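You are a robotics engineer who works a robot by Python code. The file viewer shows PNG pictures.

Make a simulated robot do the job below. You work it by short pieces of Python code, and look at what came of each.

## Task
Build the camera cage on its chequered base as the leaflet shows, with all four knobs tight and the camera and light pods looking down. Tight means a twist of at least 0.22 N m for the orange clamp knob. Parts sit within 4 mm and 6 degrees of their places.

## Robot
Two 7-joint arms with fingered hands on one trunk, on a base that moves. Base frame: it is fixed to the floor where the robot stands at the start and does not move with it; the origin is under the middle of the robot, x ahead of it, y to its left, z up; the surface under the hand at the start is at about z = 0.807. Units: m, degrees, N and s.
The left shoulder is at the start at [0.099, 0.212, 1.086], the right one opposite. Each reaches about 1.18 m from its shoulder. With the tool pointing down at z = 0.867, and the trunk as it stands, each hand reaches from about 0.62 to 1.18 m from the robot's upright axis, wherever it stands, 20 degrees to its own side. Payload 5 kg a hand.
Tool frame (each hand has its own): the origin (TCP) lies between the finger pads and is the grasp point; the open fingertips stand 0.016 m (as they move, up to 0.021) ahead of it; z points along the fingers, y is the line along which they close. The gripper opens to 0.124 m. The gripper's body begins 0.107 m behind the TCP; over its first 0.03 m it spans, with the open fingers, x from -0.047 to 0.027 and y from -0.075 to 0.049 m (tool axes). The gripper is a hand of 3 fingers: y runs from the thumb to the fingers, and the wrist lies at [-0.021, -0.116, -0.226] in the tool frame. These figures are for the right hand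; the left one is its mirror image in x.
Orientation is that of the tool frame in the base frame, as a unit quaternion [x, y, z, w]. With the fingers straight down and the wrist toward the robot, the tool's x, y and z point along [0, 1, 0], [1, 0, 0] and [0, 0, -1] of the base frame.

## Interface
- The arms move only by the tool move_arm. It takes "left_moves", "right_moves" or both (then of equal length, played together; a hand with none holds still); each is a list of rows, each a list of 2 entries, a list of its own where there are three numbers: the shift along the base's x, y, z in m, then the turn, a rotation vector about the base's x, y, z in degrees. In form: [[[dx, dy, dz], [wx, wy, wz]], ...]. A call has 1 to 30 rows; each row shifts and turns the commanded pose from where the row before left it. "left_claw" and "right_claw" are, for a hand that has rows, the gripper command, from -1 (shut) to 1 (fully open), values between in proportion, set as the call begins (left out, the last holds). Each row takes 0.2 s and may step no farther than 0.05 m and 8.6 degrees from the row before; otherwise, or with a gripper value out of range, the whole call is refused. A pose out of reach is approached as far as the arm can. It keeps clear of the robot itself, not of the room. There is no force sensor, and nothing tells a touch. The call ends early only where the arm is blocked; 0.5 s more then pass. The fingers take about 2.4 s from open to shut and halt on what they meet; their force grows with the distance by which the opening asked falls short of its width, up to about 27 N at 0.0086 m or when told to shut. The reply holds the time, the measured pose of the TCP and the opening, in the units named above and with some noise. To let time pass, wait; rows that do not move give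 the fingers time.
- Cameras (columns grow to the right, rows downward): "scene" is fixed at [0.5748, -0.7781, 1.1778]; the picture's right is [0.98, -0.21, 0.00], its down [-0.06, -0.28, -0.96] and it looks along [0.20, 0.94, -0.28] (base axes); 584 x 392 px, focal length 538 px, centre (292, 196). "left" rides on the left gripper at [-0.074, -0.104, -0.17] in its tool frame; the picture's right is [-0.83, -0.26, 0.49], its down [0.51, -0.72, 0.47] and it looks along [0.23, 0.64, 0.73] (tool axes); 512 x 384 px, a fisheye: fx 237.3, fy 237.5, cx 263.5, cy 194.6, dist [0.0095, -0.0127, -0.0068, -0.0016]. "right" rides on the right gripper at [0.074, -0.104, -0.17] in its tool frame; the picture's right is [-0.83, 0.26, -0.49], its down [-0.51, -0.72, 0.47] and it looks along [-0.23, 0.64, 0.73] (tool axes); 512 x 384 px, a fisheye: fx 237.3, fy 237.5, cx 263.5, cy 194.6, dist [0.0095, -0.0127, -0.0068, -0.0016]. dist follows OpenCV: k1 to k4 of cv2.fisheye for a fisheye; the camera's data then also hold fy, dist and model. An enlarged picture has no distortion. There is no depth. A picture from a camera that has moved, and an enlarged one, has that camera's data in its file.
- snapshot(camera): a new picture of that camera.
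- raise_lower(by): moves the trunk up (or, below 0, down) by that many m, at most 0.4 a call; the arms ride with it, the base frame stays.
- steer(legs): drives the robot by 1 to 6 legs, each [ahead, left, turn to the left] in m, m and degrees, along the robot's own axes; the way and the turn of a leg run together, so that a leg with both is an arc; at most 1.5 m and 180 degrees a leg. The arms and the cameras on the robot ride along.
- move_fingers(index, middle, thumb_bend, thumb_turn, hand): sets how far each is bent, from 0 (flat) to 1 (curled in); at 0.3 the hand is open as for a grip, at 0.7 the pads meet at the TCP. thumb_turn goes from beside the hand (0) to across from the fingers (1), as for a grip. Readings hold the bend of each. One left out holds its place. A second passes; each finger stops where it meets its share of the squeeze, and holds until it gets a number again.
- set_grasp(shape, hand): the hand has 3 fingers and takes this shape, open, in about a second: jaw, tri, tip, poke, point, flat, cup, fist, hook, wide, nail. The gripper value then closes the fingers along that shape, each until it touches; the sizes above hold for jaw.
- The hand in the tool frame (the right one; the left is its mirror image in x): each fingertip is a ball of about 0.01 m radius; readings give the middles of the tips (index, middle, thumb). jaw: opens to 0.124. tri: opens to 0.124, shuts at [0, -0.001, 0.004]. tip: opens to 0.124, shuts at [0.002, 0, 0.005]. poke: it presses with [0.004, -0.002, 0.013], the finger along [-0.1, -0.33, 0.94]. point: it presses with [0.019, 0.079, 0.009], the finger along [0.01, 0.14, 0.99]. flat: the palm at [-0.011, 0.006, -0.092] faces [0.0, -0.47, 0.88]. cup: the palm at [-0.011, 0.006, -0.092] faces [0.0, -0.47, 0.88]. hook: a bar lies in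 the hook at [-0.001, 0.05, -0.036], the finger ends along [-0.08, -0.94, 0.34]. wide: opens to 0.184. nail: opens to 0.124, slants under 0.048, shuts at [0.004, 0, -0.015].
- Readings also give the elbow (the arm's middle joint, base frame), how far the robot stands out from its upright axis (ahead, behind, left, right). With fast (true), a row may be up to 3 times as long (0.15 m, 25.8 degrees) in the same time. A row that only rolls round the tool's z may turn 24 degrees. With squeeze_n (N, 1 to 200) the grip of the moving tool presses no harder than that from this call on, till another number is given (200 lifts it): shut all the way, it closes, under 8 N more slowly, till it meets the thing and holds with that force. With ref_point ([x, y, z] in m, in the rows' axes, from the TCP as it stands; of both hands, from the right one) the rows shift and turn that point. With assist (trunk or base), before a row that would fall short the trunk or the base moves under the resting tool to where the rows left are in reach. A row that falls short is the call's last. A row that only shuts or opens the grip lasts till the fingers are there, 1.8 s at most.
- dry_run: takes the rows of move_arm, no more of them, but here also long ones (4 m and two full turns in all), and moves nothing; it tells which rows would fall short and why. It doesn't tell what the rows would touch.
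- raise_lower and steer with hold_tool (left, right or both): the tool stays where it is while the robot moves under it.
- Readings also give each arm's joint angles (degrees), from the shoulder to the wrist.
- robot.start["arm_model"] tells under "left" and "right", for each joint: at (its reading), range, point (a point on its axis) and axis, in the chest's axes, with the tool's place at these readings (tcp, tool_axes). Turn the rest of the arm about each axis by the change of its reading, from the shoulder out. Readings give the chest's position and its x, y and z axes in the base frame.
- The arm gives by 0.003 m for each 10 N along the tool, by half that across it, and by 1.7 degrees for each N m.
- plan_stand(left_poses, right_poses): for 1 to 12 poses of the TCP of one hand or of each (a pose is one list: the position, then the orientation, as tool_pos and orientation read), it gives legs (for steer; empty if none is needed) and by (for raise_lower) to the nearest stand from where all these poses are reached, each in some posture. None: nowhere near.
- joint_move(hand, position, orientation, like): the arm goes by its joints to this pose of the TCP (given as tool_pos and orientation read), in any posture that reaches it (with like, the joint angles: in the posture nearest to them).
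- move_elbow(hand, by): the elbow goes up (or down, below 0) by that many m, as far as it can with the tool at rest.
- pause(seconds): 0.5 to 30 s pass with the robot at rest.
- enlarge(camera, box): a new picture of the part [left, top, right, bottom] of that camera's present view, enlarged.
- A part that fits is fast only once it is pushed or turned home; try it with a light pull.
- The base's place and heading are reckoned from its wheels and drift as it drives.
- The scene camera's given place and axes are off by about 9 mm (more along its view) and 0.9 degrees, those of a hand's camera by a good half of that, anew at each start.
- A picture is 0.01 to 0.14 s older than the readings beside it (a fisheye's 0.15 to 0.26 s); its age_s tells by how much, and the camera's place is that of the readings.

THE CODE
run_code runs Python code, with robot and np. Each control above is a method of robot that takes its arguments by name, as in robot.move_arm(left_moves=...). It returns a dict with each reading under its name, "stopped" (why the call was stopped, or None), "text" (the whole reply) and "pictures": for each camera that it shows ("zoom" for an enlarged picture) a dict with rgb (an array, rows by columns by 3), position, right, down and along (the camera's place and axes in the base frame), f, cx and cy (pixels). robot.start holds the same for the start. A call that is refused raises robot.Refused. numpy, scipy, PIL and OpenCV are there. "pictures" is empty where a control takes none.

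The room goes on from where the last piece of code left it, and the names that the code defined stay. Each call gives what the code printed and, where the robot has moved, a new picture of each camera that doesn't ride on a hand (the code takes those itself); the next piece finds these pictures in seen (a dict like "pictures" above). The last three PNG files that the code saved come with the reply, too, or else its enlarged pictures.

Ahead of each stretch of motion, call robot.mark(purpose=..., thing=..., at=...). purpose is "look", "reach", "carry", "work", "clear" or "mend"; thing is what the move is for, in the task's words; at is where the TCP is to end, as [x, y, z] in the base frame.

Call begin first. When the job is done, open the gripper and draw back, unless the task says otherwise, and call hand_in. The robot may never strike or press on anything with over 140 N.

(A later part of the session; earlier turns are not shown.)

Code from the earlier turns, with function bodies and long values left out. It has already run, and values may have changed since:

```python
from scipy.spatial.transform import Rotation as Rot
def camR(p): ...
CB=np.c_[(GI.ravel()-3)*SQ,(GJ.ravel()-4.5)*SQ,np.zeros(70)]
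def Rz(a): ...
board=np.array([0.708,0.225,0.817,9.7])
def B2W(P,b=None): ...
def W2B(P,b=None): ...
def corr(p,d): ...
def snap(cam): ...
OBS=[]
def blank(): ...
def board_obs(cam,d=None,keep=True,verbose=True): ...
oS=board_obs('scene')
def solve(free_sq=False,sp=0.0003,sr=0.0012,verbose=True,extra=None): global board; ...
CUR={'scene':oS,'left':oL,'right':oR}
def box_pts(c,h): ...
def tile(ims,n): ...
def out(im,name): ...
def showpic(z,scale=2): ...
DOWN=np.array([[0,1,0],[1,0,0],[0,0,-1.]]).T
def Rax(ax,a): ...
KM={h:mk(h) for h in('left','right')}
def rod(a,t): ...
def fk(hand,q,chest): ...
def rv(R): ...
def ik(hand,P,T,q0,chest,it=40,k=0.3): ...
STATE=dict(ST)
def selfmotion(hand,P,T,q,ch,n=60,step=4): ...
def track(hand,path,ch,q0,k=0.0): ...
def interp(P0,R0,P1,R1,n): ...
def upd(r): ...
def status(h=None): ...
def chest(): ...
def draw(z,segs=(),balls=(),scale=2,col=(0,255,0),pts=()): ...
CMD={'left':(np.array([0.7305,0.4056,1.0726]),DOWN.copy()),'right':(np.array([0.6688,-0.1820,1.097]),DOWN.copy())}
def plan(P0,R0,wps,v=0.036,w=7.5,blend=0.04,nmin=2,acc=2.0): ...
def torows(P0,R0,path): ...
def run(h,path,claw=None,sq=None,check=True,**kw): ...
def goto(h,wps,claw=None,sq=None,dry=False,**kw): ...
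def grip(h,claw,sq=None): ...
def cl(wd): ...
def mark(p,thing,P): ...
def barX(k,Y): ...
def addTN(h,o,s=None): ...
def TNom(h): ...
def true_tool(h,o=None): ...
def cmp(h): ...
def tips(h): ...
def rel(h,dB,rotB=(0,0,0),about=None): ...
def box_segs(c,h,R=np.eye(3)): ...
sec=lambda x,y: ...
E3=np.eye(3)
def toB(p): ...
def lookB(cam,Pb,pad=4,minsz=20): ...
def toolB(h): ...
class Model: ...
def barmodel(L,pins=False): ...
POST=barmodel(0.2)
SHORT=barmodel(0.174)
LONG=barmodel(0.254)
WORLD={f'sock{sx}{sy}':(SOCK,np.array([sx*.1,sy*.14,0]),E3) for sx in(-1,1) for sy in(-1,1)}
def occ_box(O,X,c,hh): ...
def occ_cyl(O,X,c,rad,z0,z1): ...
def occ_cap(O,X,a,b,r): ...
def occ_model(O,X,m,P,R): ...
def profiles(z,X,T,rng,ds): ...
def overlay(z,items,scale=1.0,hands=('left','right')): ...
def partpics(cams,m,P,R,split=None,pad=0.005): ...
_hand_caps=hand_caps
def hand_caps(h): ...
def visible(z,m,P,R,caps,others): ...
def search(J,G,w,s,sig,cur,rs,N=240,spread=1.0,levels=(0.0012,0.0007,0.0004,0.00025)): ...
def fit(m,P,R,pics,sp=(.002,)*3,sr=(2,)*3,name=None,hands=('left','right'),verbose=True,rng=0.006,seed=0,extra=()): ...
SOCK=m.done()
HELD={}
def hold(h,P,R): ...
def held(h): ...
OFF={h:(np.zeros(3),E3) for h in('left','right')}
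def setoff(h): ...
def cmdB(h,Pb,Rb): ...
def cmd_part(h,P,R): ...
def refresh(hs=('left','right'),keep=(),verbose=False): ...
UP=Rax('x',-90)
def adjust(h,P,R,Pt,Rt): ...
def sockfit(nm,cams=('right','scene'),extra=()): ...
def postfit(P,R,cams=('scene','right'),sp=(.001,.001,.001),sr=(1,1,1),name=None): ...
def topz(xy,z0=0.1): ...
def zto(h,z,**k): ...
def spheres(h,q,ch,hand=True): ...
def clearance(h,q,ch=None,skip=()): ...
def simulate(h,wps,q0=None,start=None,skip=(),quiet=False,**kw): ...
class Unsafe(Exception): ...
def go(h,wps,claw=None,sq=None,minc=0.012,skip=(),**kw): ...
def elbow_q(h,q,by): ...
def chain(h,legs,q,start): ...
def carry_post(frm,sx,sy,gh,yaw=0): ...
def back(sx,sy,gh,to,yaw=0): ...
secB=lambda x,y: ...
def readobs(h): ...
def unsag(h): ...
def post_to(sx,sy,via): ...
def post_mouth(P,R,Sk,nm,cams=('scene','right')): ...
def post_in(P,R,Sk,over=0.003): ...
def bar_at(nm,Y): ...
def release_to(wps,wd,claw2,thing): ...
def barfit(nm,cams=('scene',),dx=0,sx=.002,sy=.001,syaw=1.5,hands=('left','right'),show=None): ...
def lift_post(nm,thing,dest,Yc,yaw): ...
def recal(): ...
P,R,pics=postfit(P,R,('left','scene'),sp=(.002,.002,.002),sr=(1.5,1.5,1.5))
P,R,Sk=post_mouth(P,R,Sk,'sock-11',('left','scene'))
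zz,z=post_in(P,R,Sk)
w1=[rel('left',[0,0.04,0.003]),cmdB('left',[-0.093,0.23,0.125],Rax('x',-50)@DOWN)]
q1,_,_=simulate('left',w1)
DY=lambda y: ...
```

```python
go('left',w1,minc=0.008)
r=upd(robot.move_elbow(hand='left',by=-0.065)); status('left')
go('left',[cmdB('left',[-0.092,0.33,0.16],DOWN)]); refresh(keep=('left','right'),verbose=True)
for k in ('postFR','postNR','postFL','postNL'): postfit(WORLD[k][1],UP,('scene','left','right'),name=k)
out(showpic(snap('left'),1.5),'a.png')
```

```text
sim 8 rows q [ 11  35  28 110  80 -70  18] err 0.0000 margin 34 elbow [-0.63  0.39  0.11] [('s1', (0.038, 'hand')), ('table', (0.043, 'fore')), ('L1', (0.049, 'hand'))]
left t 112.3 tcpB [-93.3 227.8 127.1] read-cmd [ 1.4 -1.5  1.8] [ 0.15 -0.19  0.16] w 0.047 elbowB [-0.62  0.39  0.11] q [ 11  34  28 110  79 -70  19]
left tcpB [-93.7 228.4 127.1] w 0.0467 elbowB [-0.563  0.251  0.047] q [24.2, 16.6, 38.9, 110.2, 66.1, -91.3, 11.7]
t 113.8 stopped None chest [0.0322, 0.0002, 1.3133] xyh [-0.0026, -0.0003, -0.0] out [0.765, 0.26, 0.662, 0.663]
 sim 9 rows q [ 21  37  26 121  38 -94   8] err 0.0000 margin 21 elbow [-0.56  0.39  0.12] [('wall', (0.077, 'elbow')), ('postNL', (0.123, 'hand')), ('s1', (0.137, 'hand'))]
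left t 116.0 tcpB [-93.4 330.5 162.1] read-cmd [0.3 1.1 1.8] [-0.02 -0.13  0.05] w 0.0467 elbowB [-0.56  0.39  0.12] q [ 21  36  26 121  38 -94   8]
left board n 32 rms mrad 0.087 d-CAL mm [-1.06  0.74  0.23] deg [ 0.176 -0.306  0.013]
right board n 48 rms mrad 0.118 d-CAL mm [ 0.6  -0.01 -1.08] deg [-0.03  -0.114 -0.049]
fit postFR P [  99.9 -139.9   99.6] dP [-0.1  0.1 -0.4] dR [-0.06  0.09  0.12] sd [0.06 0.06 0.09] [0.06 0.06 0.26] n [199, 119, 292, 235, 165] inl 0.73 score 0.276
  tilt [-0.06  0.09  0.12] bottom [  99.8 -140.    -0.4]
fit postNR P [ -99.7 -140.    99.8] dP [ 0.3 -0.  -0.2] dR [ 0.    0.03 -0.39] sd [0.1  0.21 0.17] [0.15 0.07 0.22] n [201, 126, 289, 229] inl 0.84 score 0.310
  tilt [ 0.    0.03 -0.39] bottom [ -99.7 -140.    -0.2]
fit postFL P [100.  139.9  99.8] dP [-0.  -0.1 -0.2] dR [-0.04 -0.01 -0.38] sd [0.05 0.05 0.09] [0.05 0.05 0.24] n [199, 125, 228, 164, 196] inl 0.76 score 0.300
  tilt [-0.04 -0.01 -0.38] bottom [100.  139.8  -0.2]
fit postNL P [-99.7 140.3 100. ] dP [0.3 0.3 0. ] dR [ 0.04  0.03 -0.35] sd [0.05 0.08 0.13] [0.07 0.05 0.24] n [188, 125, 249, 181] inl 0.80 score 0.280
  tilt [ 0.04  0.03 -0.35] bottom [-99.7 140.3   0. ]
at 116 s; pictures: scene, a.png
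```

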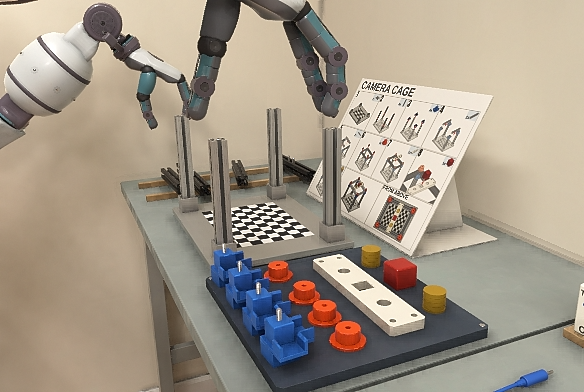

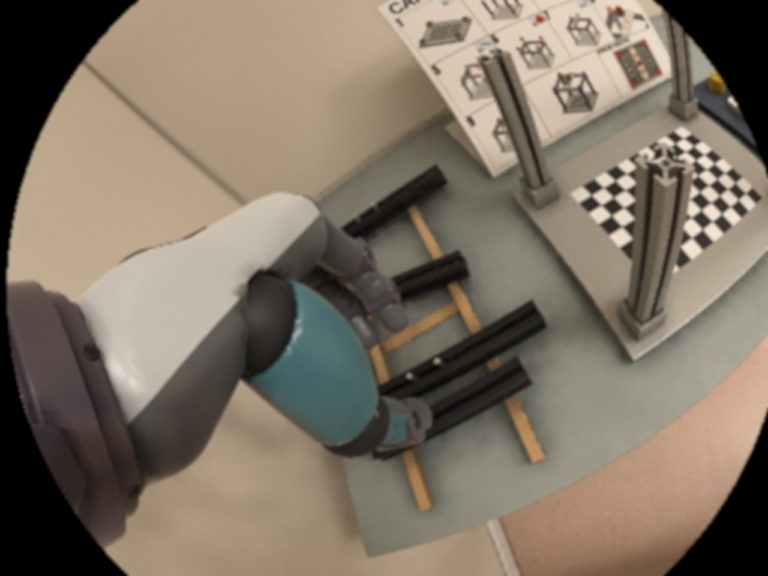

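```python
def brkmodel(a=0.017,zs=0.020,zd=0.024,zb=0.048,zw=0.038,e=0.035,b=0.0125,wi=0.013,zt=0.063):
    m=Model()
    m.box([0,0,zd/2],[a,a,zd/2],step=0.002,skip=[(2,1)])
    m.edge([-a,-a,zd],[-a,a,zd],-E3[0],E3[2],step=.002); m.edge([-a,a,zd],[a,a,zd],E3[1],E3[2],step=.002)
    m.box([0,0,(zd+zb)/2],[b,b,(zb-zd)/2],r=0.001,step=0.002)
    for d,s in((E3[0],E3[1]),(-E3[1],E3[0])):
        ad=np.abs(d); c=d*(a+e)/2
        m.boxes.append((c+[0,0,(zs+zd)/2],ad*(e-a)/2+s*a+[0,0,(zd-zs)/2]-0.0003))
        m.edge(d*e-s*a+[0,0,zs],d*e+s*a+[0,0,zs],d,-E3[2],step=.002); m.edge(d*e-s*wi+[0,0,zd],d*e+s*wi+[0,0,zd],d,E3[2],step=.002)
        for k in(-1,1):
            m.edge(d*a+s*k*a+[0,0,zs],d*e+s*k*a+[0,0,zs],s*k,-E3[2],step=.002); m.edge(d*a+s*k*a+[0,0,zw],d*e+s*k*a+[0,0,zw],s*k,E3[2],step=.002)
            m.edge(d*e+s*k*a+[0,0,zs],d*e+s*k*a+[0,0,zw],s*k,d,step=.002); m.edge(d*e+s*k*wi+[0,0,zd],d*e+s*k*wi+[0,0,zw-0.002],-s*k,d,step=.002)
            m.boxes.append((c+s*k*(a+wi)/2+[0,0,(zd+zw)/2],ad*(e-a)/2+s*(a-wi)/2+[0,0,(zw-zd)/2]-0.0003))
    m.cyl([0,0],0.003,zb,zt-0.002,0.0015); m.circle([0,0,zt],0.002,1,hole=True,n=10)
    return m.done()
BRK=brkmodel(); TZ=-0.002
for i,(x,y,yw) in enumerate([(-0.119,-0.222,2),(-0.119,-0.297,0),(-0.119,-0.370,-1),(-0.119,-0.443,4)]): WORLD[f'brk{i}']=(BRK,np.array([x,y,TZ]),Rz(yw))
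def trayfit(nm,cams=('scene','right'),sx=.002,syaw=2.5,sz=.0007):
    mm,P0,R0=WORLD[nm]; pc=partpics(cams,mm,P0,R0); P,R=fit(mm,P0,R0,pc,sp=(sx,sx,sz),sr=(.1,.1,syaw),name=nm,rng=0.007)
    yaw=np.degrees(rv(R))[2]; print('  yaw',round(yaw,2)); WORLD[nm]=(mm,P,Rz(yaw)); return [overlay(z,[(mm,P,R)],1.2) for z in pc]
ims=[]
for i in (3,2,1,0): ims+=trayfit(f'brk{i}')
out(tile([ims[0],ims[1],ims[6],ims[7]],2),'a.png')
```

```text
fit brk3 P [-118.3 -443.4   -2.5] dP [ 0.7 -0.4 -0.5] dR [0.01 0.04 0.81] sd [0.06 0.08 0.09] [0.09 0.08 0.15] n [328, 323] inl 0.61 score 0.206
  yaw 4.81
fit brk2 P [-118.2 -371.9   -2.3] dP [ 0.8 -1.9 -0.3] dR [-0.02  0.04  2.08] sd [0.07 0.07 0.12] [0.09 0.08 0.14] n [280, 345] inl 0.60 score 0.209
  yaw 1.08
fit brk1 P [-119.6 -297.7   -2.3] dP [-0.6 -0.7 -0.3] dR [0.02 0.02 1.01] sd [0.07 0.08 0.12] [0.09 0.08 0.14] n [274, 276] inl 0.61 score 0.222
  yaw 1.01
fit brk0 P [-121.4 -225.6   -2.2] dP [-2.4 -3.6 -0.2] dR [-0.    0.    3.51] sd [0.08 0.1  0.13] [0.09 0.08 0.15] n [268, 336] inl 0.59 score 0.206
  yaw 5.51
at 116 s; pictures: a.png
```

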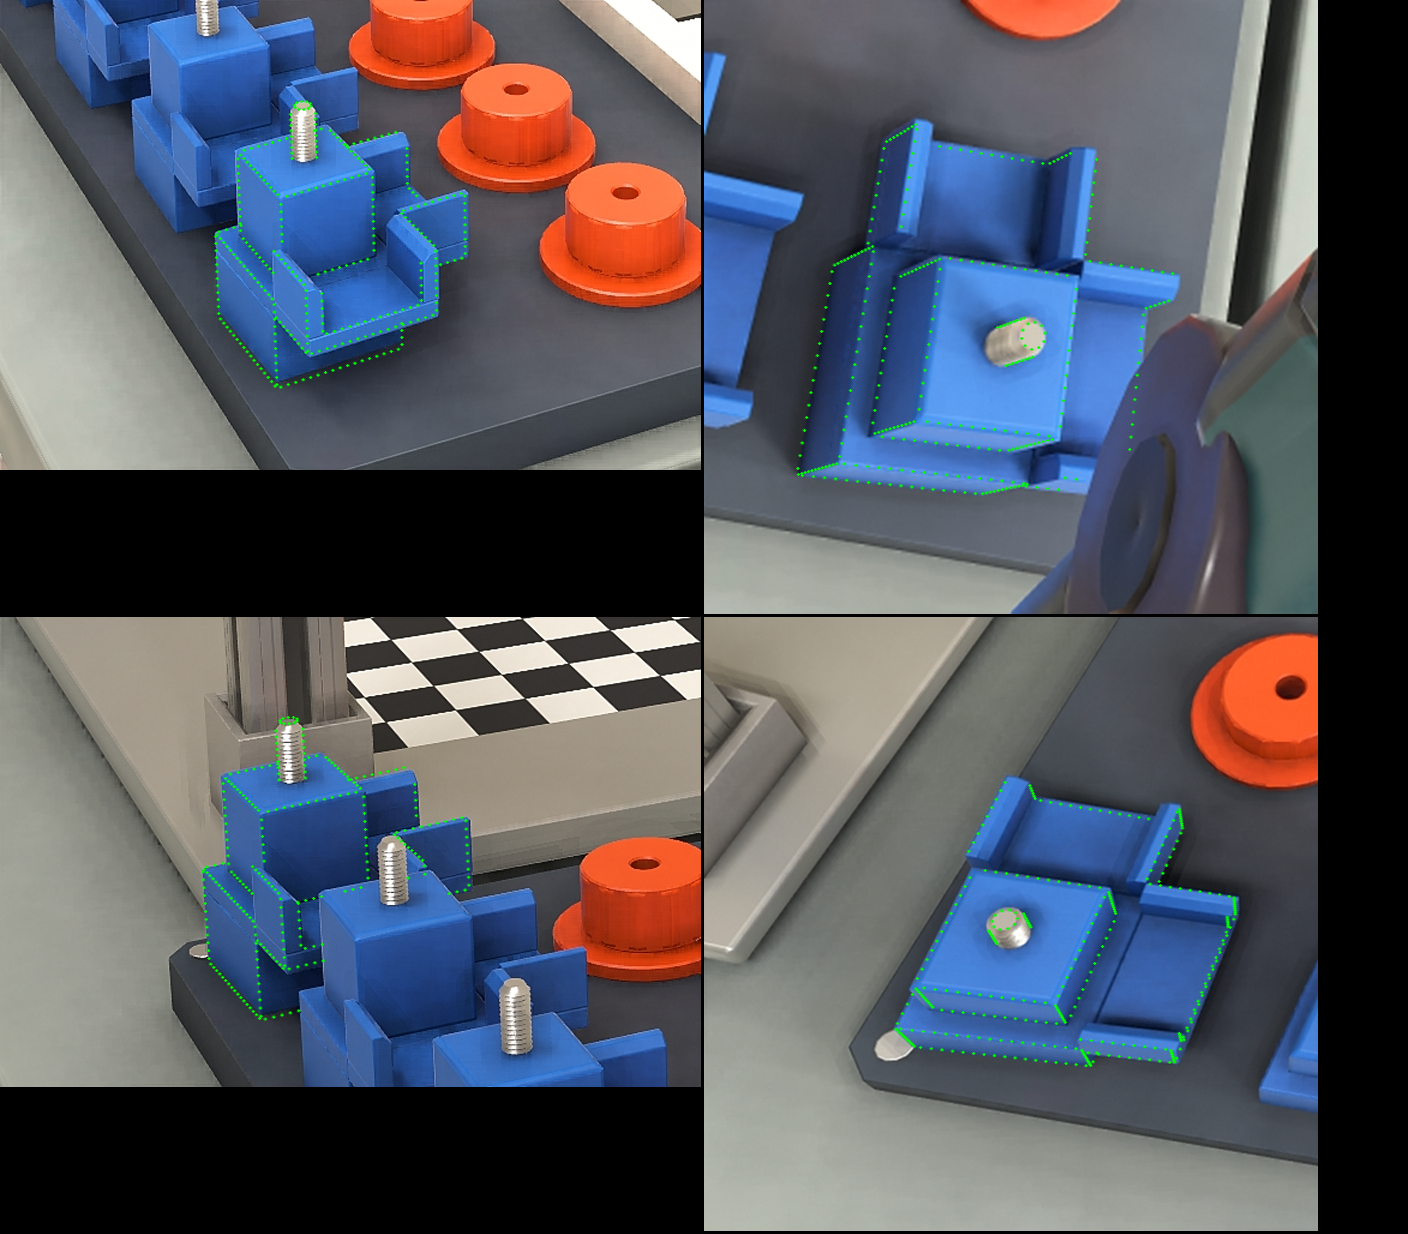

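```python
def refine_dims(fn,dims,items,rounds=2,span=0.001):
    caps=[c for h in('left','right') for c in hand_caps(h)]
    def sc(d):
        m=fn(**d); tot=0;n=0
        for nm,pcs in items.items():
            _,P,R=WORLD[nm]; others=[v for k,v in WORLD.items() if k!=nm and np.linalg.norm(v[1]-P)<0.16]
            for z in pcs:
                X,T,w=visible(z,m,P,R,[],others)
                if len(X): g=profiles(z,X,T,0.0004,0.00008)[2][:,5]; tot+=(w*g/(g+0.15)).sum(); n+=w.sum()
        return tot/n
    for r in range(rounds):
        for k in dims:
            vs=dims[k]+np.linspace(-span,span,9)/(r+1); dims[k]=float(vs[np.argmax([sc({**dims,k:v}) for v in vs])])
        m=fn(**dims)
        for nm,pcs in items.items():
            _,P,R=WORLD[nm]; P,R=fit(m,P,R,pcs,sp=(.0004,)*3,sr=(.05,.05,.5),name=nm,rng=0.002,verbose=False); WORLD[nm]=(m,P,Rz(np.degrees(rv(R))[2]))
        print({k:round(v*1000,2) for k,v in dims.items()},round(sc(dims),3))
    return m
items={f'brk{i}':partpics(('scene','right'),*WORLD[f'brk{i}']) for i in range(4)}
bd=dict(a=0.017,zs=0.020,zd=0.024,zb=0.048,zw=0.038,e=0.035,b=0.0125,wi=0.013,zt=0.063)
BRK=refine_dims(brkmodel,bd,items)
for i in range(4): print(np.round(WORLD[f'brk{i}'][1]*1000,1),np.degrees(rv(WORLD[f'brk{i}'][2]))[2])
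def knobmodel(r=0.015,R=0.021,zf=0.004,zt=0.021,rh=0.0033):
    m=Model(); m.circle([0,0,0],R,-1,n=40); m.circle([0,0,zf],R,1,r=0.0007,n=40); m.circle([0,0,zt],r,1,r=0.0008,n=40); m.circle([0,0,zt],rh,1,hole=True,n=16)
    m.cyl([0,0],r,zf,zt-0.001,0.0015); m.cyl([0,0],R,0,zf,0.0013); return m.done()
KNOB=knobmodel()
for i,(x,y) in enumerate([(-0.045,-0.246),(-0.036,-0.324),(-0.035,-0.387),(-0.033,-0.449)]): WORLD[f'knob{i}']=(KNOB,np.array([x,y,TZ]),E3)
ims=[]
for i in range(4): ims+=trayfit(f'knob{i}',syaw=.01)
kd=dict(r=0.015,R=0.021,zf=0.004,zt=0.021,rh=0.0033); KNOB=refine_dims(knobmodel,kd,{f'knob{i}':partpics(('scene','right'),*WORLD[f'knob{i}']) for i in range(4)})
out(tile([ims[0],ims[1]],2),'a.png')
```

```text
{'a': 17.0, 'zs': 19.25, 'zd': 24.5, 'zb': 48.75, 'zw': 37.25, 'e': 35.75, 'b': 13.0, 'wi': 13.25, 'zt': 62.75} 0.762
{'a': 17.12, 'zs': 19.5, 'zd': 24.12, 'zb': 48.38, 'zw': 37.25, 'e': 35.88, 'b': 13.0, 'wi': 13.25, 'zt': 62.88} 0.778
[-121.4 -225.3   -2.6] 5.850662876873083
[-119.6 -297.7   -2.4] 0.9940468393078937
[-118.1 -371.6   -2.5] 1.1623079278327273
[-118.3 -443.3   -2.4] 4.9065455021308
fit knob0 P [ -44.  -245.2   -2.1] dP [ 1.   0.8 -0.1] dR [-0.   -0.01 -0.  ] sd [0.08 0.1  0.11] [0.1  0.1  0.01] n [127, 140] inl 0.67 score 0.244
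  yaw -0.0
fit knob1 P [ -35.8 -325.1   -2.2] dP [ 0.2 -1.1 -0.2] dR [ 0.01 -0.    0.  ] sd [0.08 0.09 0.11] [0.1  0.1  0.01] n [130, 142] inl 0.63 score 0.247
  yaw 0.0
fit knob2 P [ -35.  -388.5   -2.1] dP [-0.  -1.5 -0.1] dR [ 0.01  0.   -0.  ] sd [0.08 0.09 0.11] [0.1  0.1  0.01] n [132, 136] inl 0.60 score 0.247
  yaw -0.0
fit knob3 P [ -33.2 -448.8   -2.3] dP [-0.2  0.2 -0.3] dR [ 0.01 -0.    0.  ] sd [0.08 0.09 0.11] [0.1  0.1  0.01] n [133, 134] inl 0.61 score 0.246
  yaw 0.0
{'r': 15.0, 'R': 22.0, 'zf': 4.75, 'zt': 20.75, 'rh': 3.3} 0.839
{'r': 15.12, 'R': 22.0, 'zf': 4.62, 'zt': 20.75, 'rh': 3.3} 0.849
at 116 s; pictures: a.png
```

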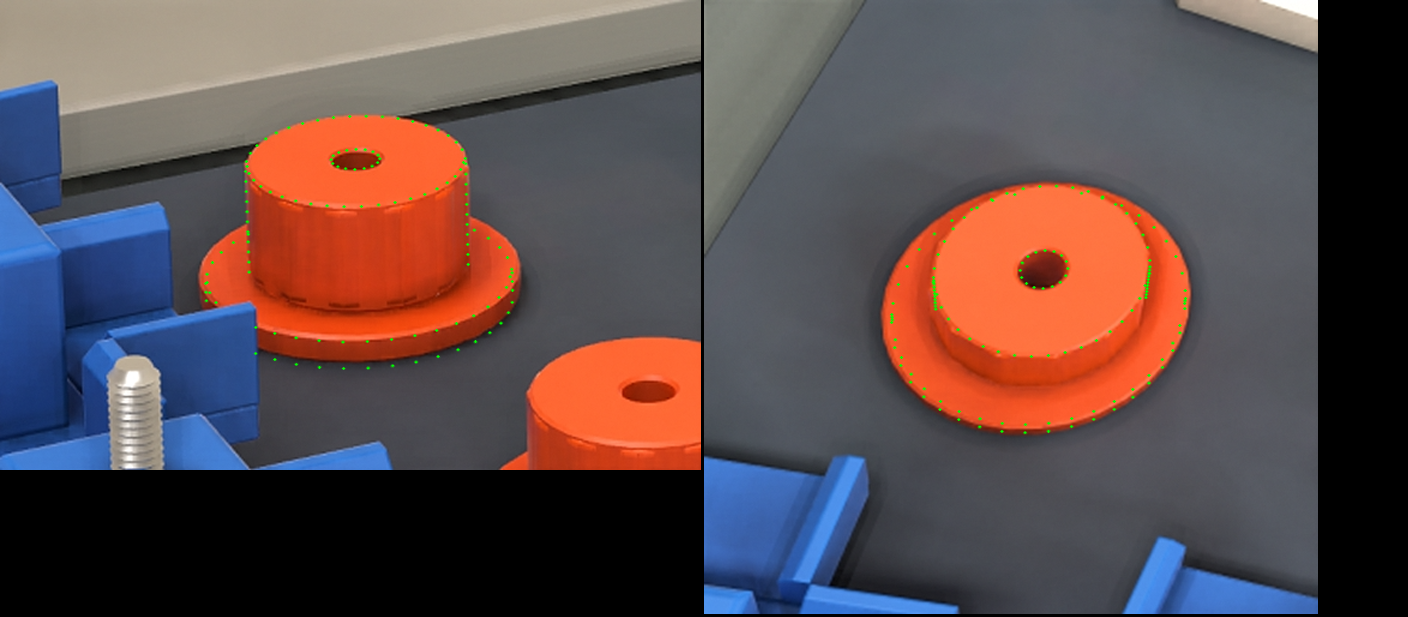

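```python
TZ=-0.0005
bd=dict(a=0.017,zs=0.0176,zd=0.0222,zb=0.0465,zw=0.0353,e=0.0358,b=0.013,wi=0.0132,zt=0.061); kd=dict(r=0.015,R=0.022,zf=0.003,zt=0.019,rh=0.0033)
for i in range(4):
    WORLD[f'brk{i}']=(brkmodel(**bd),np.r_[WORLD[f'brk{i}'][1][:2],TZ],WORLD[f'brk{i}'][2]); WORLD[f'knob{i}']=(knobmodel(**kd),np.r_[WORLD[f'knob{i}'][1][:2],TZ],E3)
BRK=refine_dims(brkmodel,bd,items,1,0.0006); KNOB=refine_dims(knobmodel,kd,{f'knob{i}':partpics(('scene','right'),*WORLD[f'knob{i}']) for i in range(4)},1,0.0006)
for i in range(4): print(np.round(WORLD[f'brk{i}'][1]*1000,1),round(np.degrees(rv(WORLD[f'brk{i}'][2]))[2],1),np.round(WORLD[f'knob{i}'][1]*1000,1))
out(tile([overlay(z,[WORLD['brk3']],1.0) for z in items['brk3']],2),'a.png')
setoff('right'); q0=STATE['right_joint angles']
def yawscan(h,Pb,yaws):
    res=[]
    for s in (1,-1):
        q,W,em=simulate(h,[cmdB(h,[Pb[0],Pb[1],0.3],DOWN),cmdB(h,Pb,DOWN)],quiet=True); st=cmdB(h,Pb,DOWN); L=[]
        for y in range(15,yaws[s<0]+1,15):
            w=[cmdB(h,Pb,DY(s*y))]; q,W,em=simulate(h,w,q0=q,start=st,quiet=True); st=w[0]; rg=KM[h][5]; mg=np.minimum(q-rg[:,0],rg[:,1]-q)
            if em>0.002: break
            L.append((s*y,int(mg.min()),int(mg.argmin())+1,W[0][0],W[0][1][0]))
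        res.append(L[-1] if L else None); res.append([l for l in L if abs(l[0])==90])
    print(Pb,res)
for Pb in ([-0.119,-0.3,0.043],[-0.1,0.14,0.23],[0.1,0.14,0.23],[0.1,-0.14,0.23],[-0.1,-0.14,0.23]): yawscan('right',Pb,(120,195))
```

```text
{'a': 17.15, 'zs': 17.6, 'zd': 22.2, 'zb': 46.2, 'zw': 35.3, 'e': 35.95, 'b': 13.0, 'wi': 13.2, 'zt': 61.0} 0.798
{'r': 15.15, 'R': 22.15, 'zf': 3.0, 'zt': 19.15, 'rh': 3.3} 0.867
[-121.4 -225.3   -0.6] 5.9 [ -43.9 -244.8   -0.6]
[-119.6 -297.7   -0.5] 1.1 [ -35.7 -325.    -0.5]
[-118.1 -371.6   -0.5] 1.2 [ -34.7 -388.3   -0.5]
[-118.3 -443.2   -0.5] 4.9 [ -33.  -448.9   -0.6]
[-0.119, -0.3, 0.043] [(45, 2, 7, 'brk1', 0.047), [], (-60, 0, 6, 'postNR', 0.002), []]
[-0.1, 0.14, 0.23] [(60, 12, 7, 'other arm', 0.093), [], (-75, 0, 6, 'other arm', 0.036), []]
[0.1, 0.14, 0.23] [(45, 2, 7, 'postFL', 0.095), [], (-30, 1, 2, 'postFL', 0.095), []]
[0.1, -0.14, 0.23] [(30, 12, 7, 'postFR', 0.095), [], (-60, 3, 6, 'postFR', 0.095), []]
[-0.1, -0.14, 0.23] [(45, 14, 7, 'postNR', 0.095), [], (-195, 12, 6, 'postNR', 0.095), [(-90, 0, 6, 'postNR', 0.095)]]
at 116 s; pictures: a.png
```

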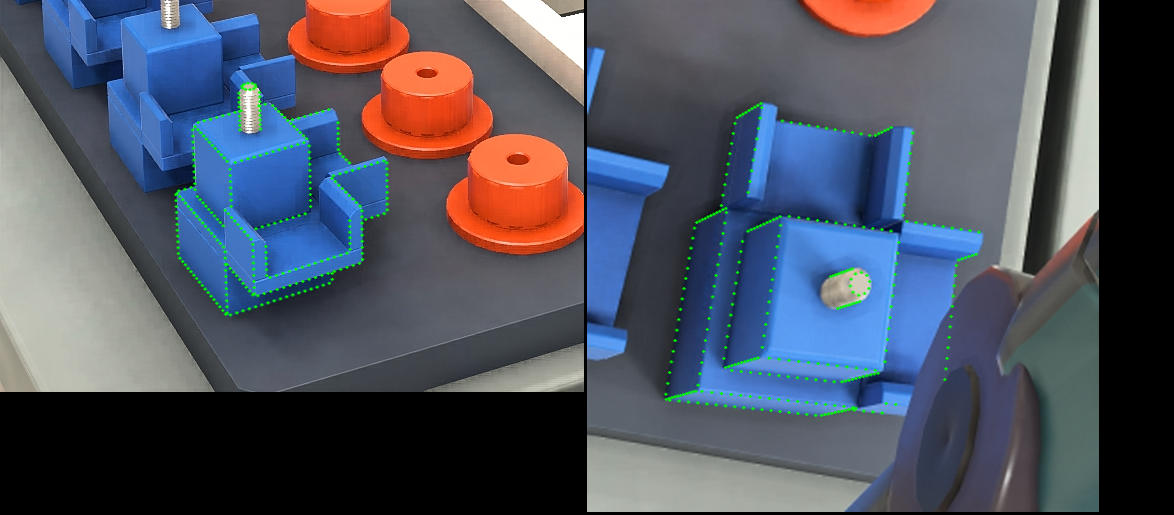

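```python
q0=np.array(STATE['right_joint angles']); qf=q0+[0,0,0,0,180,0,180]; qf[5]=-q0[5]
P_,R_,_,_=fk('right',qf,chest()); print(W2B(P_))
Pw,Rw=cmdB('right',[-0.119,-0.40,0.24],DY(0)); qs,e,mg,pts=ik('right',Pw,Rw,qf,chest(),30,0); print(np.round(qs),e,W2B(pts[3]))
for s in np.linspace(0,1,11):
    q=q0+(qs-q0)*s; print(np.round(W2B(fk('right',q,chest())[0]),2),clearance('right',q)[0])
def yawscan(h,Pb,yaws,q0,start):
    res=[]
    for s in (1,-1):
        q,W,em=simulate(h,[cmdB(h,[Pb[0],Pb[1],0.3],DOWN),cmdB(h,Pb,DOWN)],quiet=True,q0=q0,start=start); st=cmdB(h,Pb,DOWN); L=[]
        for y in range(15,yaws[s<0]+1,15):
            w=[cmdB(h,Pb,DY(s*y))]; q,W,em=simulate(h,w,q0=q,start=st,quiet=True); st=w[0]; rg=KM[h][5]; mg=np.minimum(q-rg[:,0],rg[:,1]-q)
            if em>0.002: break
            L.append((s*y,int(mg.min()),int(mg.argmin())+1,W[0][0],W[0][1][0]))
        res.append(L[-1] if L else None); res+=[l for l in L if abs(l[0]) in(90,180)]
    print(Pb,res)
for Pb in ([-0.119,-0.37,0.043],[-0.1,0.14,0.23],[0.1,0.14,0.23],[0.1,-0.14,0.23],[-0.1,-0.14,0.23]): yawscan('right',Pb,(210,120),qs,(Pw,Rw))
```

```text
[-0.1071 -0.3898  0.2824]
[ 81.  57. -59. 124.  52. -80.  50.] 3.2487068343022356e-16 [-0.5315 -0.7359  0.3674]
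[-0.11 -0.39  0.28] (np.float64(0.269), 'postNR', 'hand')
[-0.13 -0.28  0.3 ] (np.float64(0.221), 'postNR', 'hand')
[-0.15 -0.2   0.36] (np.float64(0.204), 'postNR', 'hand')
[-0.15 -0.16  0.45] (np.float64(0.218), 'postNR', 'hand')
[-0.12 -0.18  0.53] (np.float64(0.248), 'postNR', 'hand')
[-0.07 -0.23  0.57] (np.float64(0.279), 'postNR', 'hand')
[-0.02 -0.29  0.56] (np.float64(0.297), 'postNR', 'hand')
[ 0.01 -0.35  0.49] (np.float64(0.284), 'postNR', 'hand')
[ 0.01 -0.39  0.4 ] (np.float64(0.267), 'postNR', 'hand')
[-0.04 -0.4   0.31] (np.float64(0.268), 'postNR', 'hand')
[-0.12 -0.4   0.24] (np.float64(0.244), 'brk2', 'hand')
[-0.119, -0.37, 0.043] [(210, 4, 6, 'brk2', 0.047), (90, 48, 6, 'brk2', 0.047), (180, 8, 6, 'brk2', 0.047), (-60, 3, 6, 'brk2', 0.047)]
[-0.1, 0.14, 0.23] [(180, 1, 2, 'other arm', 0.083), (90, 23, 2, 'other arm', 0.084), (180, 1, 2, 'other arm', 0.083), (-75, 0, 6, 'other arm', 0.036)]
[0.1, 0.14, 0.23] [(90, 3, 2, 'postFL', 0.095), (90, 3, 2, 'postFL', 0.095), (-30, 1, 2, 'postFL', 0.095)]
[0.1, -0.14, 0.23] [(120, 15, 6, 'postFR', 0.095), (90, 32, 6, 'postFR', 0.095), (-60, 2, 6, 'postFR', 0.095)]
[-0.1, -0.14, 0.23] [(210, 0, 6, 'postNR', 0.095), (90, 39, 6, 'postNR', 0.095), (180, 1, 6, 'postNR', 0.095), (-90, 0, 6, 'postNR', 0.095), (-90, 0, 6, 'postNR', 0.095)]
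at 116 s; pictures: none, as the robot has not moved
```

```python
_,Pb,Rb_=WORLD['brk3']; Pw,Rw=cmdB('right',[Pb[0],Pb[1],0.2],Rb_@DY(90))
q,W,em=simulate('right',[(Pw,Rw)],q0=qs,start=cmdB('right',[-0.119,-0.40,0.24],DY(0)))
for s in np.linspace(0,1,6):
    qq=q0+(q-q0)*s; print(np.round(W2B(fk('right',qq,chest())[0]),2),clearance('right',qq)[0])
mark('reach','first corner bracket',B2W(Pb+[0,0,0.042]))
r=upd(robot.set_grasp(shape='tip',hand='right')); print(STATE['right_fingertips'],STATE['right_bend'],STATE['right_grip_width'])
r=upd(robot.joint_move(hand='right',position=[float(v) for v in Pw],orientation=[float(v) for v in Rot.from_matrix(Rw).as_quat()],like=[float(v) for v in q]))
CMD['right']=(Pw,Rw); status('right'); refresh(keep=('right',),verbose=True); cmp('right')
out(showpic(snap('right'),1.5),'a.png')
```

```text
sim 15 rows q [ 83  52 -59  94 108 -86 -68] err 0.0000 margin 21 elbow [-0.5  -0.72  0.36] [('brk3', (0.204, 'hand')), ('brk2', (0.205, 'hand')), ('brk1', (0.221, 'hand'))]
[-0.11 -0.39  0.28] (np.float64(0.269), 'postNR', 'hand')
[-0.14 -0.21  0.37] (np.float64(0.211), 'postNR', 'hand')
[-0.05 -0.23  0.56] (np.float64(0.3), 'postNR', 'hand')
[ 0.11 -0.42  0.52] (np.float64(0.325), 'brk3', 'fore')
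[ 0.09 -0.51  0.28] (np.float64(0.24), 'brk3', 'hand')
[-0.12 -0.44  0.2 ] (np.float64(0.204), 'brk3', 'hand')
[[-0.0006, 0.0699, 0.0033], [-0.0135, -0.0045, -0.0552], [-0.0007, -0.0726, 0.0019]] [0.31, 0.92, 0.3, 0.97] 0.116
right tcpB [-119.  -444.2  198.4] w 0.116 elbowB [-0.493 -0.715  0.359] q [82.0, 51.7, -58.0, 93.4, 107.9, -86.1, -67.7]
t 125.0 stopped None chest [0.0315, -0.0001, 1.3157] xyh [-0.0026, -0.0003, -0.0] out [0.778, 0.26, 0.61, 0.662]
left board n 11 rms mrad 0.041 d-CAL mm [-0.38  1.34  1.24] deg [ 0.051 -0.005 -0.004]
left no board: readings used
right board: only 0
right no board: readings used
right true tcpB [-118.6 -443.6  198.7] true-cmd [-0.3  0.2 -0.9] [0.03 0.02 0.04]
at 129 s; pictures: scene, a.png
```

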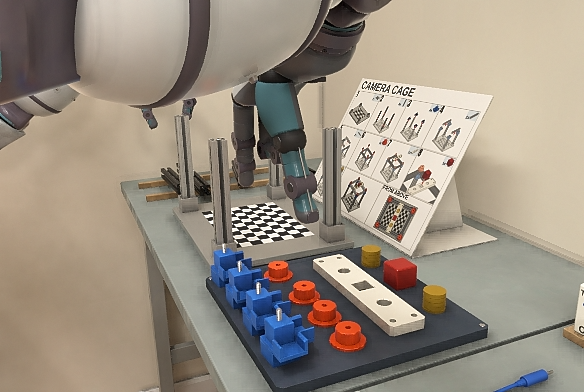

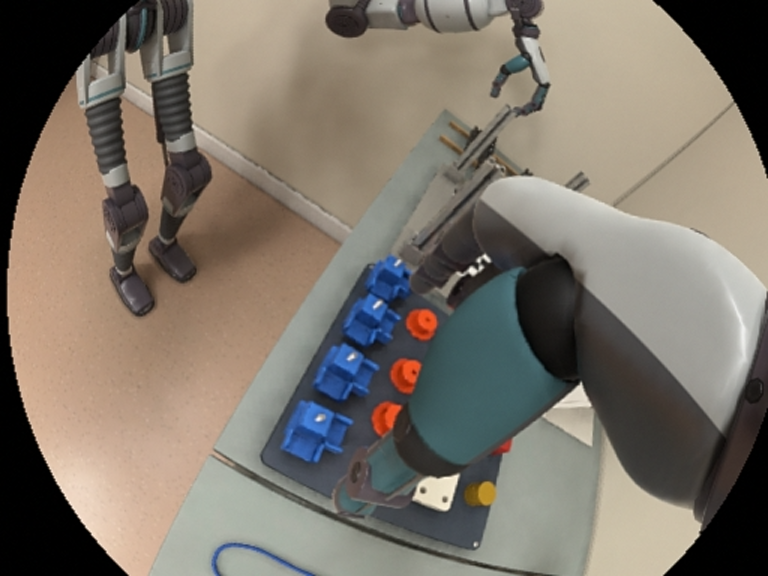

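```python
def merge(names,W=None):
    m=Model(); W=W or WORLD
    for nm in names:
        mm,P,R=W[nm]; m.p+=list(mm.p@R.T+P); m.t+=list(mm.t@R.T); cy=(mm.r<0)[:,None]
        m.n1+=list(np.where(cy,mm.n1,mm.n1@R.T)); m.n2+=list(mm.n2@R.T); m.r+=list(mm.r); m.w+=list(mm.w)
    return m.done()
def localize(h,names,sp=0.0012,sr=0.2,verbose=True):
    """correct the hand camera's pose by known, still parts"""
    o=CUR[h]; m=merge(names); c=W2B(o['pos']); m.p=m.p-c; pics=[]
    for nm in names: pics+=partpics([h],*WORLD[nm],split=2 if WORLD[nm][0] in (POST,LONG,SHORT) else None)
    if not pics: return
    P,R=fit(m,c,E3,pics,sp=(sp,)*3,sr=(sr,)*3,name='cam '+h,rng=0.005,verbose=verbose)
    pc=toB(corr(o['pic'],o['d'])); pos=B2W(c+R.T@(pc['position']-P)); Rc=camR(pc)@R@Rz(board[3]).T
    o['d']=np.r_[(pos-o['pos'])@o['R'].T,rv(Rc@o['R'].T)]; setoff(h)
_hc=_hand_caps
def hand_caps(h):
    C=_hc(h)
    if STATE[h+'_shape']=='tip':
        P,R=toolB(h); t=np.array(STATE[h+'_fingertips'][1]); k=np.array([t[0],0.035,-0.055]); C[6]=(P+R@t,P+R@k,.012); C[7]=(P+R@k,P+R@np.array([t[0],0.03,-0.095]),.013); C[8]=C[7]
    return [(c,h,i in(0,3,6)) for i,c in enumerate(C)]
def showtips(h,cams,c,half,segs=(),scale=1.0,items=()):
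    T=W2B(tips(h)); ims=[]
    for cam in cams:
        z=lookB(cam,box_pts(c,half))
        if z is not None: ims.append(draw(z,segs=segs,balls=[(t,0.01) for t in T],scale=scale))
    print('tips',np.round(T*1000,1).tolist()); return ims
go('right',[cmdB('right',Pb+[0,0,0.075],Rb_@DY(90))],claw=cl(0.038))
refresh(['right']); localize('right',['brk0','brk1','brk2','brk3','knob0','knob1']); cmp('right'); print(STATE['right_fingertips'])
out(tile(showtips('right',('scene','right'),Pb+[0,0,0.055],[.035,.04,.03],scale=1.3),2),'a.png')
```

```text
sim 5 rows q [ 74  50 -60  89 103 -79 -75] err 0.0000 margin 30 elbow [-0.51 -0.7   0.31] [('brk3', (0.079, 'hand')), ('brk2', (0.08, 'hand')), ('brk1', (0.111, 'hand'))]
right t 132.2 tcpB [-119.9 -443.9   72.8] read-cmd [-1.6 -0.1 -1.2] [-0.06  0.18 -0.01] w 0.0492 elbowB [-0.51 -0.7   0.31] q [ 74  50 -61  89 103 -79 -75]
right no board: readings used
fit cam right P [-180.8 -554.5  243.9] dP [ 2.9 -2.1  0.7] dR [-0.1  -0.3   0.01] sd [0.45 0.16 0.43] [0.06 0.11 0.03] n [180, 205, 217, 222, 4] inl 0.90 score 0.272
right true tcpB [-123.5 -441.2   72.1] true-cmd [-5.2  2.6 -2. ] [ 0.13  0.37 -0.04]
[[0.0019, 0.0311, 0.0044], [-0.0126, -0.0045, -0.0563], [-0.0007, -0.0363, 0.0044]]
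tips [[-128.1, -410.3, 67.8], [-110.1, -444.7, 128.3], [-119.7, -477.3, 67.6]]
at 132 s; pictures: scene, a.png
```

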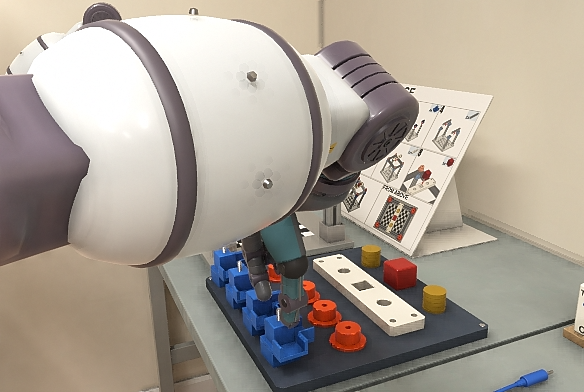

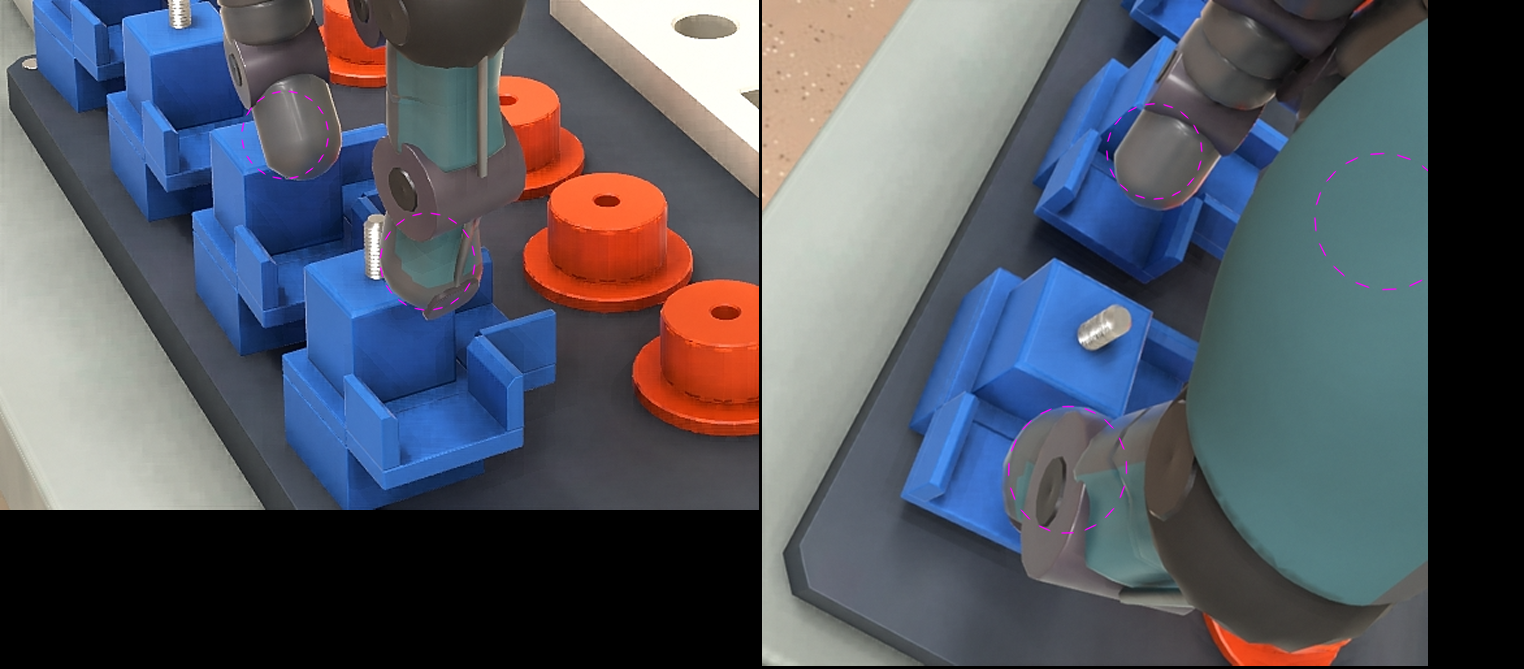

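```python
def rres(o,d,b,sq=1.0):
    pos=o['pos']+d[:3]@o['R']; R=Rot.from_rotvec(d[3:6]).as_matrix()@o['R']
    c=(B2W((o['P'] if 'P' in o else CB[o['idx']])*sq,b)-pos)@R.T; c/=np.linalg.norm(c,axis=1)[:,None]
    return c-o['rays']
def keep_virtual(h,Pb):
    o=CUR[h]; pc=toB(corr(o['pic'],o['d'])); Pb=np.array(Pb); c=(Pb-pc['position'])@camR(pc).T
    o['P']=Pb; o['rays']=c/np.linalg.norm(c,axis=1)[:,None]; o['idx']=np.arange(len(Pb)); OBS.append(o)
keep_virtual('right',[WORLD[k][1]+[dx,0,dz] for k in('brk0','brk1','brk2','brk3') for dx,dz in((-.017,0),(0,.05),(.035,.03))])
recal(); cmp('right')
for o in OBS[-4:]: print(o['cam'],np.round(o['e'][:3]*1000,2),np.round(np.degrees(o['e'][3:]),2))
out(tile(showtips('right',('scene','right'),Pb+[0,0,0.055],[.035,.04,.03],scale=1.0),2),'a.png')
```

```text
board [0.7098 0.2217 0.8148 9.8973] sd [0.0007 0.0003 0.0005 0.0731] sq 0.9999997853744349 9.999131644764155e-06
scene [-5.16  1.05  8.06] [ 0.609  0.01  -1.2  ] sd [0.9 0.7 0.6]
left [-2.7  -3.57 -3.49] [0.78  0.149 0.166] sd [0.4 0.6 0.8]
right [ 4.18 -0.06 14.75] [ 0.168  0.349 -0.066] sd [0.4 0.4 0.5]
Traceback (most recent call last):
  File "code79", line 10, in <module>
    recal(); cmp('right')
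    ~~~~~^^
  File "code64", line 6, in recal
    if len(o['idx']) and not any(o is k for k in OBS): CUR[h]=board_obs(h,keep=False,verbose=False) or readobs(h)
                                                                                                       ~~~~~~~^^^
  File "code53", line 3, in readobs
    p=snap(h); Pt,Rt=tool(h); tp,tR=TNom(h); Rc=Rot.from_matrix([tR@Rt.T,camR(p),tR@(OFF[h][1]@CMD[h][1]).T]).mean().as_matrix(); Rt=Rc.T@tR
                     ~~~~^^^
  File "code20", line 11, in tool
    s=s or STATE; return np.array(s[h+'_tool_pos']),Rot.from_quat(s[h+'_orientation']).as_matrix()
                                  ~^^^^^^^^^^^^^^^
KeyError: 'scene_tool_pos'
at 132 s; pictures: 735_zoom.png
```

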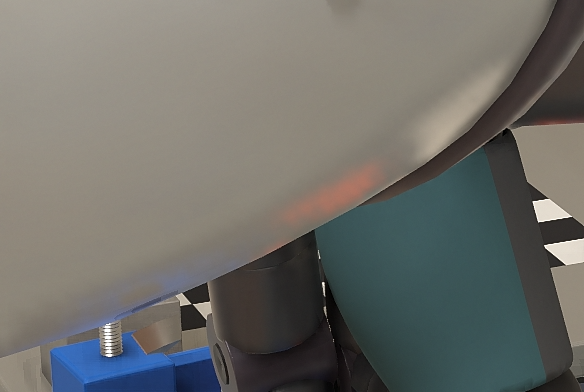

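```python
def recal(do=True):
    if do: solve(sp=0.0005,sr=0.0018)
    CUR['scene']=oS
    for h in('left','right'):
        o=CUR[h]
        if not any(o is k for k in OBS):
            o=board_obs(h,keep=False,verbose=False); CUR[h]=o if (o and len(o['idx'])>=12) else readobs(h)
    setoff('left');setoff('right')
recal(False); cmp('right'); print(np.round(W2B(STATE['right_tool_pos'])*1000,1))
for o in OBS[-4:]: print(o['cam'],np.round(o['e'][:3]*1000,2),np.round(np.degrees(o['e'][3:]),2))
out(tile(showtips('right',('scene','right'),Pb+[0,0,0.055],[.035,.04,.03],scale=1.0),2),'a.png')
```

```text
right true tcpB [-122.5 -443.2   72.7] true-cmd [-1.9  1.1 -1.7] [ 0.09  0.27 -0.01]
[-122.2 -444.3   73.1]
left [-0.43 -0.06 -0.15] [0.03 0.07 0.01]
left [-0.38  0.63 -0.12] [ 0.13 -0.2   0.01]
right [ 0.65 -0.05 -0.36] [-0.03 -0.07 -0.  ]
right [-0.67  0.35  0.21] [-0.    0.11 -0.17]
tips [[-127.1, -412.3, 68.3], [-109.2, -446.6, 128.9], [-118.6, -479.3, 68.2]]
at 132 s; pictures: a.png
```

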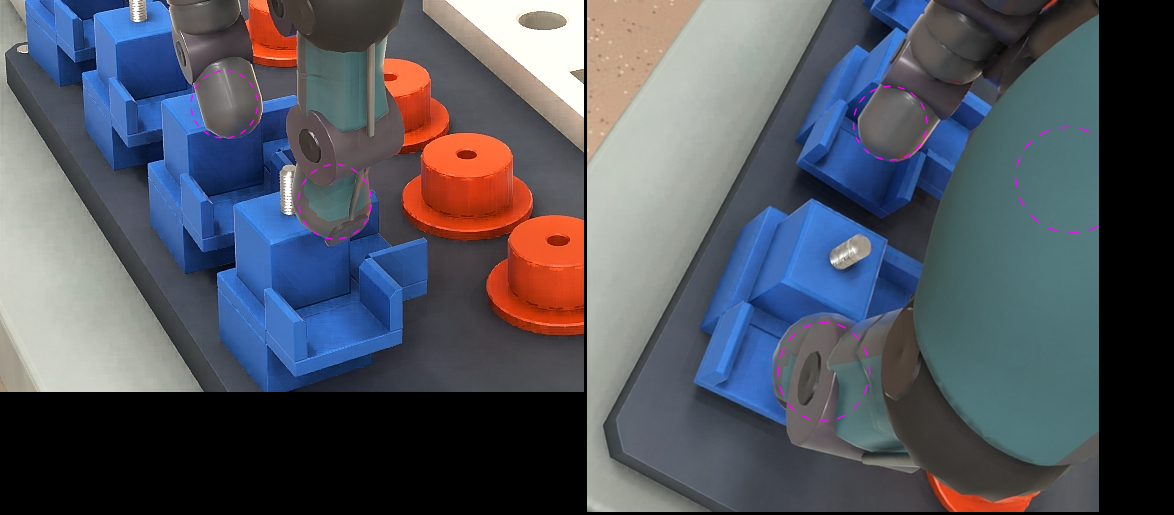

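```python
TIPMID=np.array([0.0012,-0.0012,0.0045])
def brk_grasp_pose(nm,yaw,dz=0.0):
    _,Pb,Rb_=WORLD[nm]; Rt=Rb_@DY(yaw-3.5); return cmdB('right',Pb+[0,0,0.038+dz]-Rt@TIPMID,Rt)
go('right',[brk_grasp_pose('brk3',90,0.016),brk_grasp_pose('brk3',90)],claw=cl(0.030),v=0.009,w=2.5,skip=('brk3',))
print(STATE['right_fingertips'])
ims=[showpic(lookB('scene',box_pts(Pb+[0,0,0.04],[.035,.04,.03])),0.9)]
if abs((STATE['right_tool_pos']-CMD['right'][0])[2]-OFF['right'][0][2])<0.002:
    grip('right',-1); print(STATE['right_fingertips'])
    _,P,R=WORLD.pop('brk3'); mark('carry','first corner bracket',B2W([0.1,0.14,0.225]))
    goto('right',[rel('right',[0,0,0.05])],v=0.022); refresh(['right']); localize('right',['brk0','brk1','brk2','knob0','knob1'])
    pics=partpics(('scene','right'),BRK,P+[0,0,0.05],R); P,R=fit(BRK,P+[0,0,0.05],R,pics,sp=(.002,.002,.0015),sr=(2,2,3),rng=0.007); hold('right',P,R); print(HELD['right'][0],np.degrees(rv(R)))
    ims+=[overlay(z,[(BRK,P,R)],0.9) for z in pics]
out(tile(ims,3),'a.png')
```

```text
sim 5 rows q [ 72  49 -61  88 102 -75 -74] err 0.0000 margin 36 elbow [-0.51 -0.7   0.3 ] [('brk2', (0.05, 'hand')), ('brk1', (0.089, 'hand')), ('knob2', (0.104, 'hand'))]
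right t 133.7 tcpB [-116.5 -443.1   43.5] read-cmd [-1.3 -0.1 -0.2] [-0.04  0.17  0.11] w 0.0313 elbowB [-0.51 -0.7   0.3 ] q [ 72  49 -61  88 102 -76 -74]
[[0.0024, 0.0248, 0.0051], [-0.0131, -0.0038, -0.0567], [0.0001, -0.0263, 0.0028]]
right t 135.0 tcpB [-116.4 -443.2   43.4] read-cmd [-1.2 -0.2 -0.3] [-0.04  0.17  0.11] w 0.0197 elbowB [-0.51 -0.7   0.3 ] q [ 72  49 -61  88 102 -76 -74]
[[0.002, 0.0184, 0.0052], [-0.0131, -0.0051, -0.0639], [-0.0008, -0.0209, 0.0026]]
right t 136.2 tcpB [-116.1 -444.8   92.3] read-cmd [-0.9 -1.8 -1.4] [-0.04  0.17  0.11] w 0.0196 elbowB [-0.51 -0.71  0.31] q [ 74  50 -59  90 102 -79 -71]
right no board: readings used
fit cam right P [-185.8 -549.9  267.4] dP [ 0.4 -1.4  3.4] dR [0.19 0.1  0.03] sd [0.32 0.19 0.45] [0.06 0.07 0.02] n [473, 599, 358, 75, 9] inl 0.91 score 0.272
fit None P [-118.3 -445.8   48.8] dP [ 0.1 -2.5 -0.7] dR [-1.27  0.92  1.67] sd [0.12 0.18 0.15] [0.26 0.19 0.17] n [248, 197] inl 0.80 score 0.272
[ 0.0026 -0.0019  0.0404] [-1.2303  0.9748  6.5191]
at 136 s; pictures: scene, a.png
```

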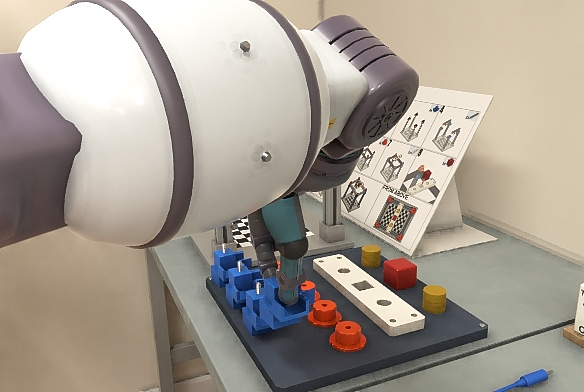

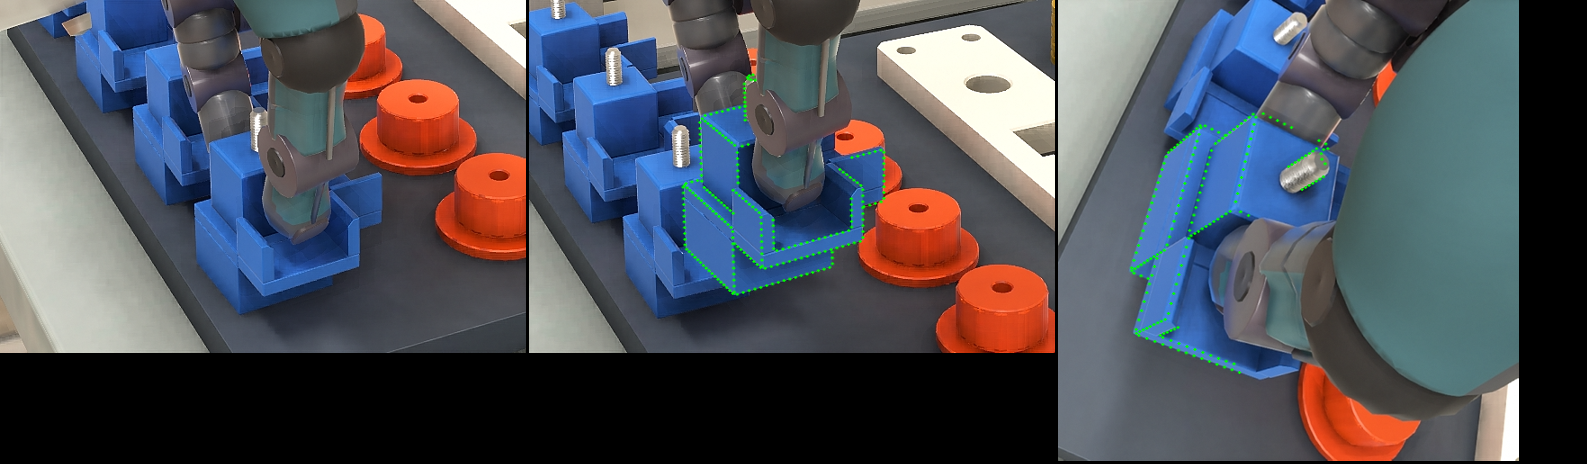

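```python
refresh(['right']); print(CUR['right']['pic']['age_s'],W2B(CUR['right']['pos'])); localize('right',['brk0','brk1','brk2','knob0','knob1']); cmp('right')
pics=partpics(('scene','right'),BRK,P,R); P,R=fit(BRK,P,R,pics,sp=(.002,.002,.0015),sr=(2,2,3),rng=0.007); hold('right',P,R); print(HELD['right'][0],np.degrees(rv(R))); blank()
```

```text
right no board: readings used
0.234 [-0.1863 -0.5485  0.264 ]
fit cam right P [-185.8 -549.7  267.5] dP [ 0.5 -1.2  3.5] dR [0.1  0.05 0.07] sd [0.32 0.19 0.45] [0.06 0.07 0.02] n [469, 596, 358, 74, 9] inl 0.91 score 0.273
right true tcpB [-115.8 -443.6   89.2] true-cmd [-0.6 -0.6 -4.5] [-0.22  0.15  0.  ]
fit None P [-118.3 -445.9   48.8] dP [-0.1 -0.1  0. ] dR [-0.14  0.08 -0.02] sd [0.12 0.18 0.15] [0.27 0.2  0.18] n [248, 195] inl 0.78 score 0.274
[ 0.0026 -0.002   0.0404] [-1.3678  1.0659  6.5035]
at 136 s; pictures: none, as the robot has not moved
```

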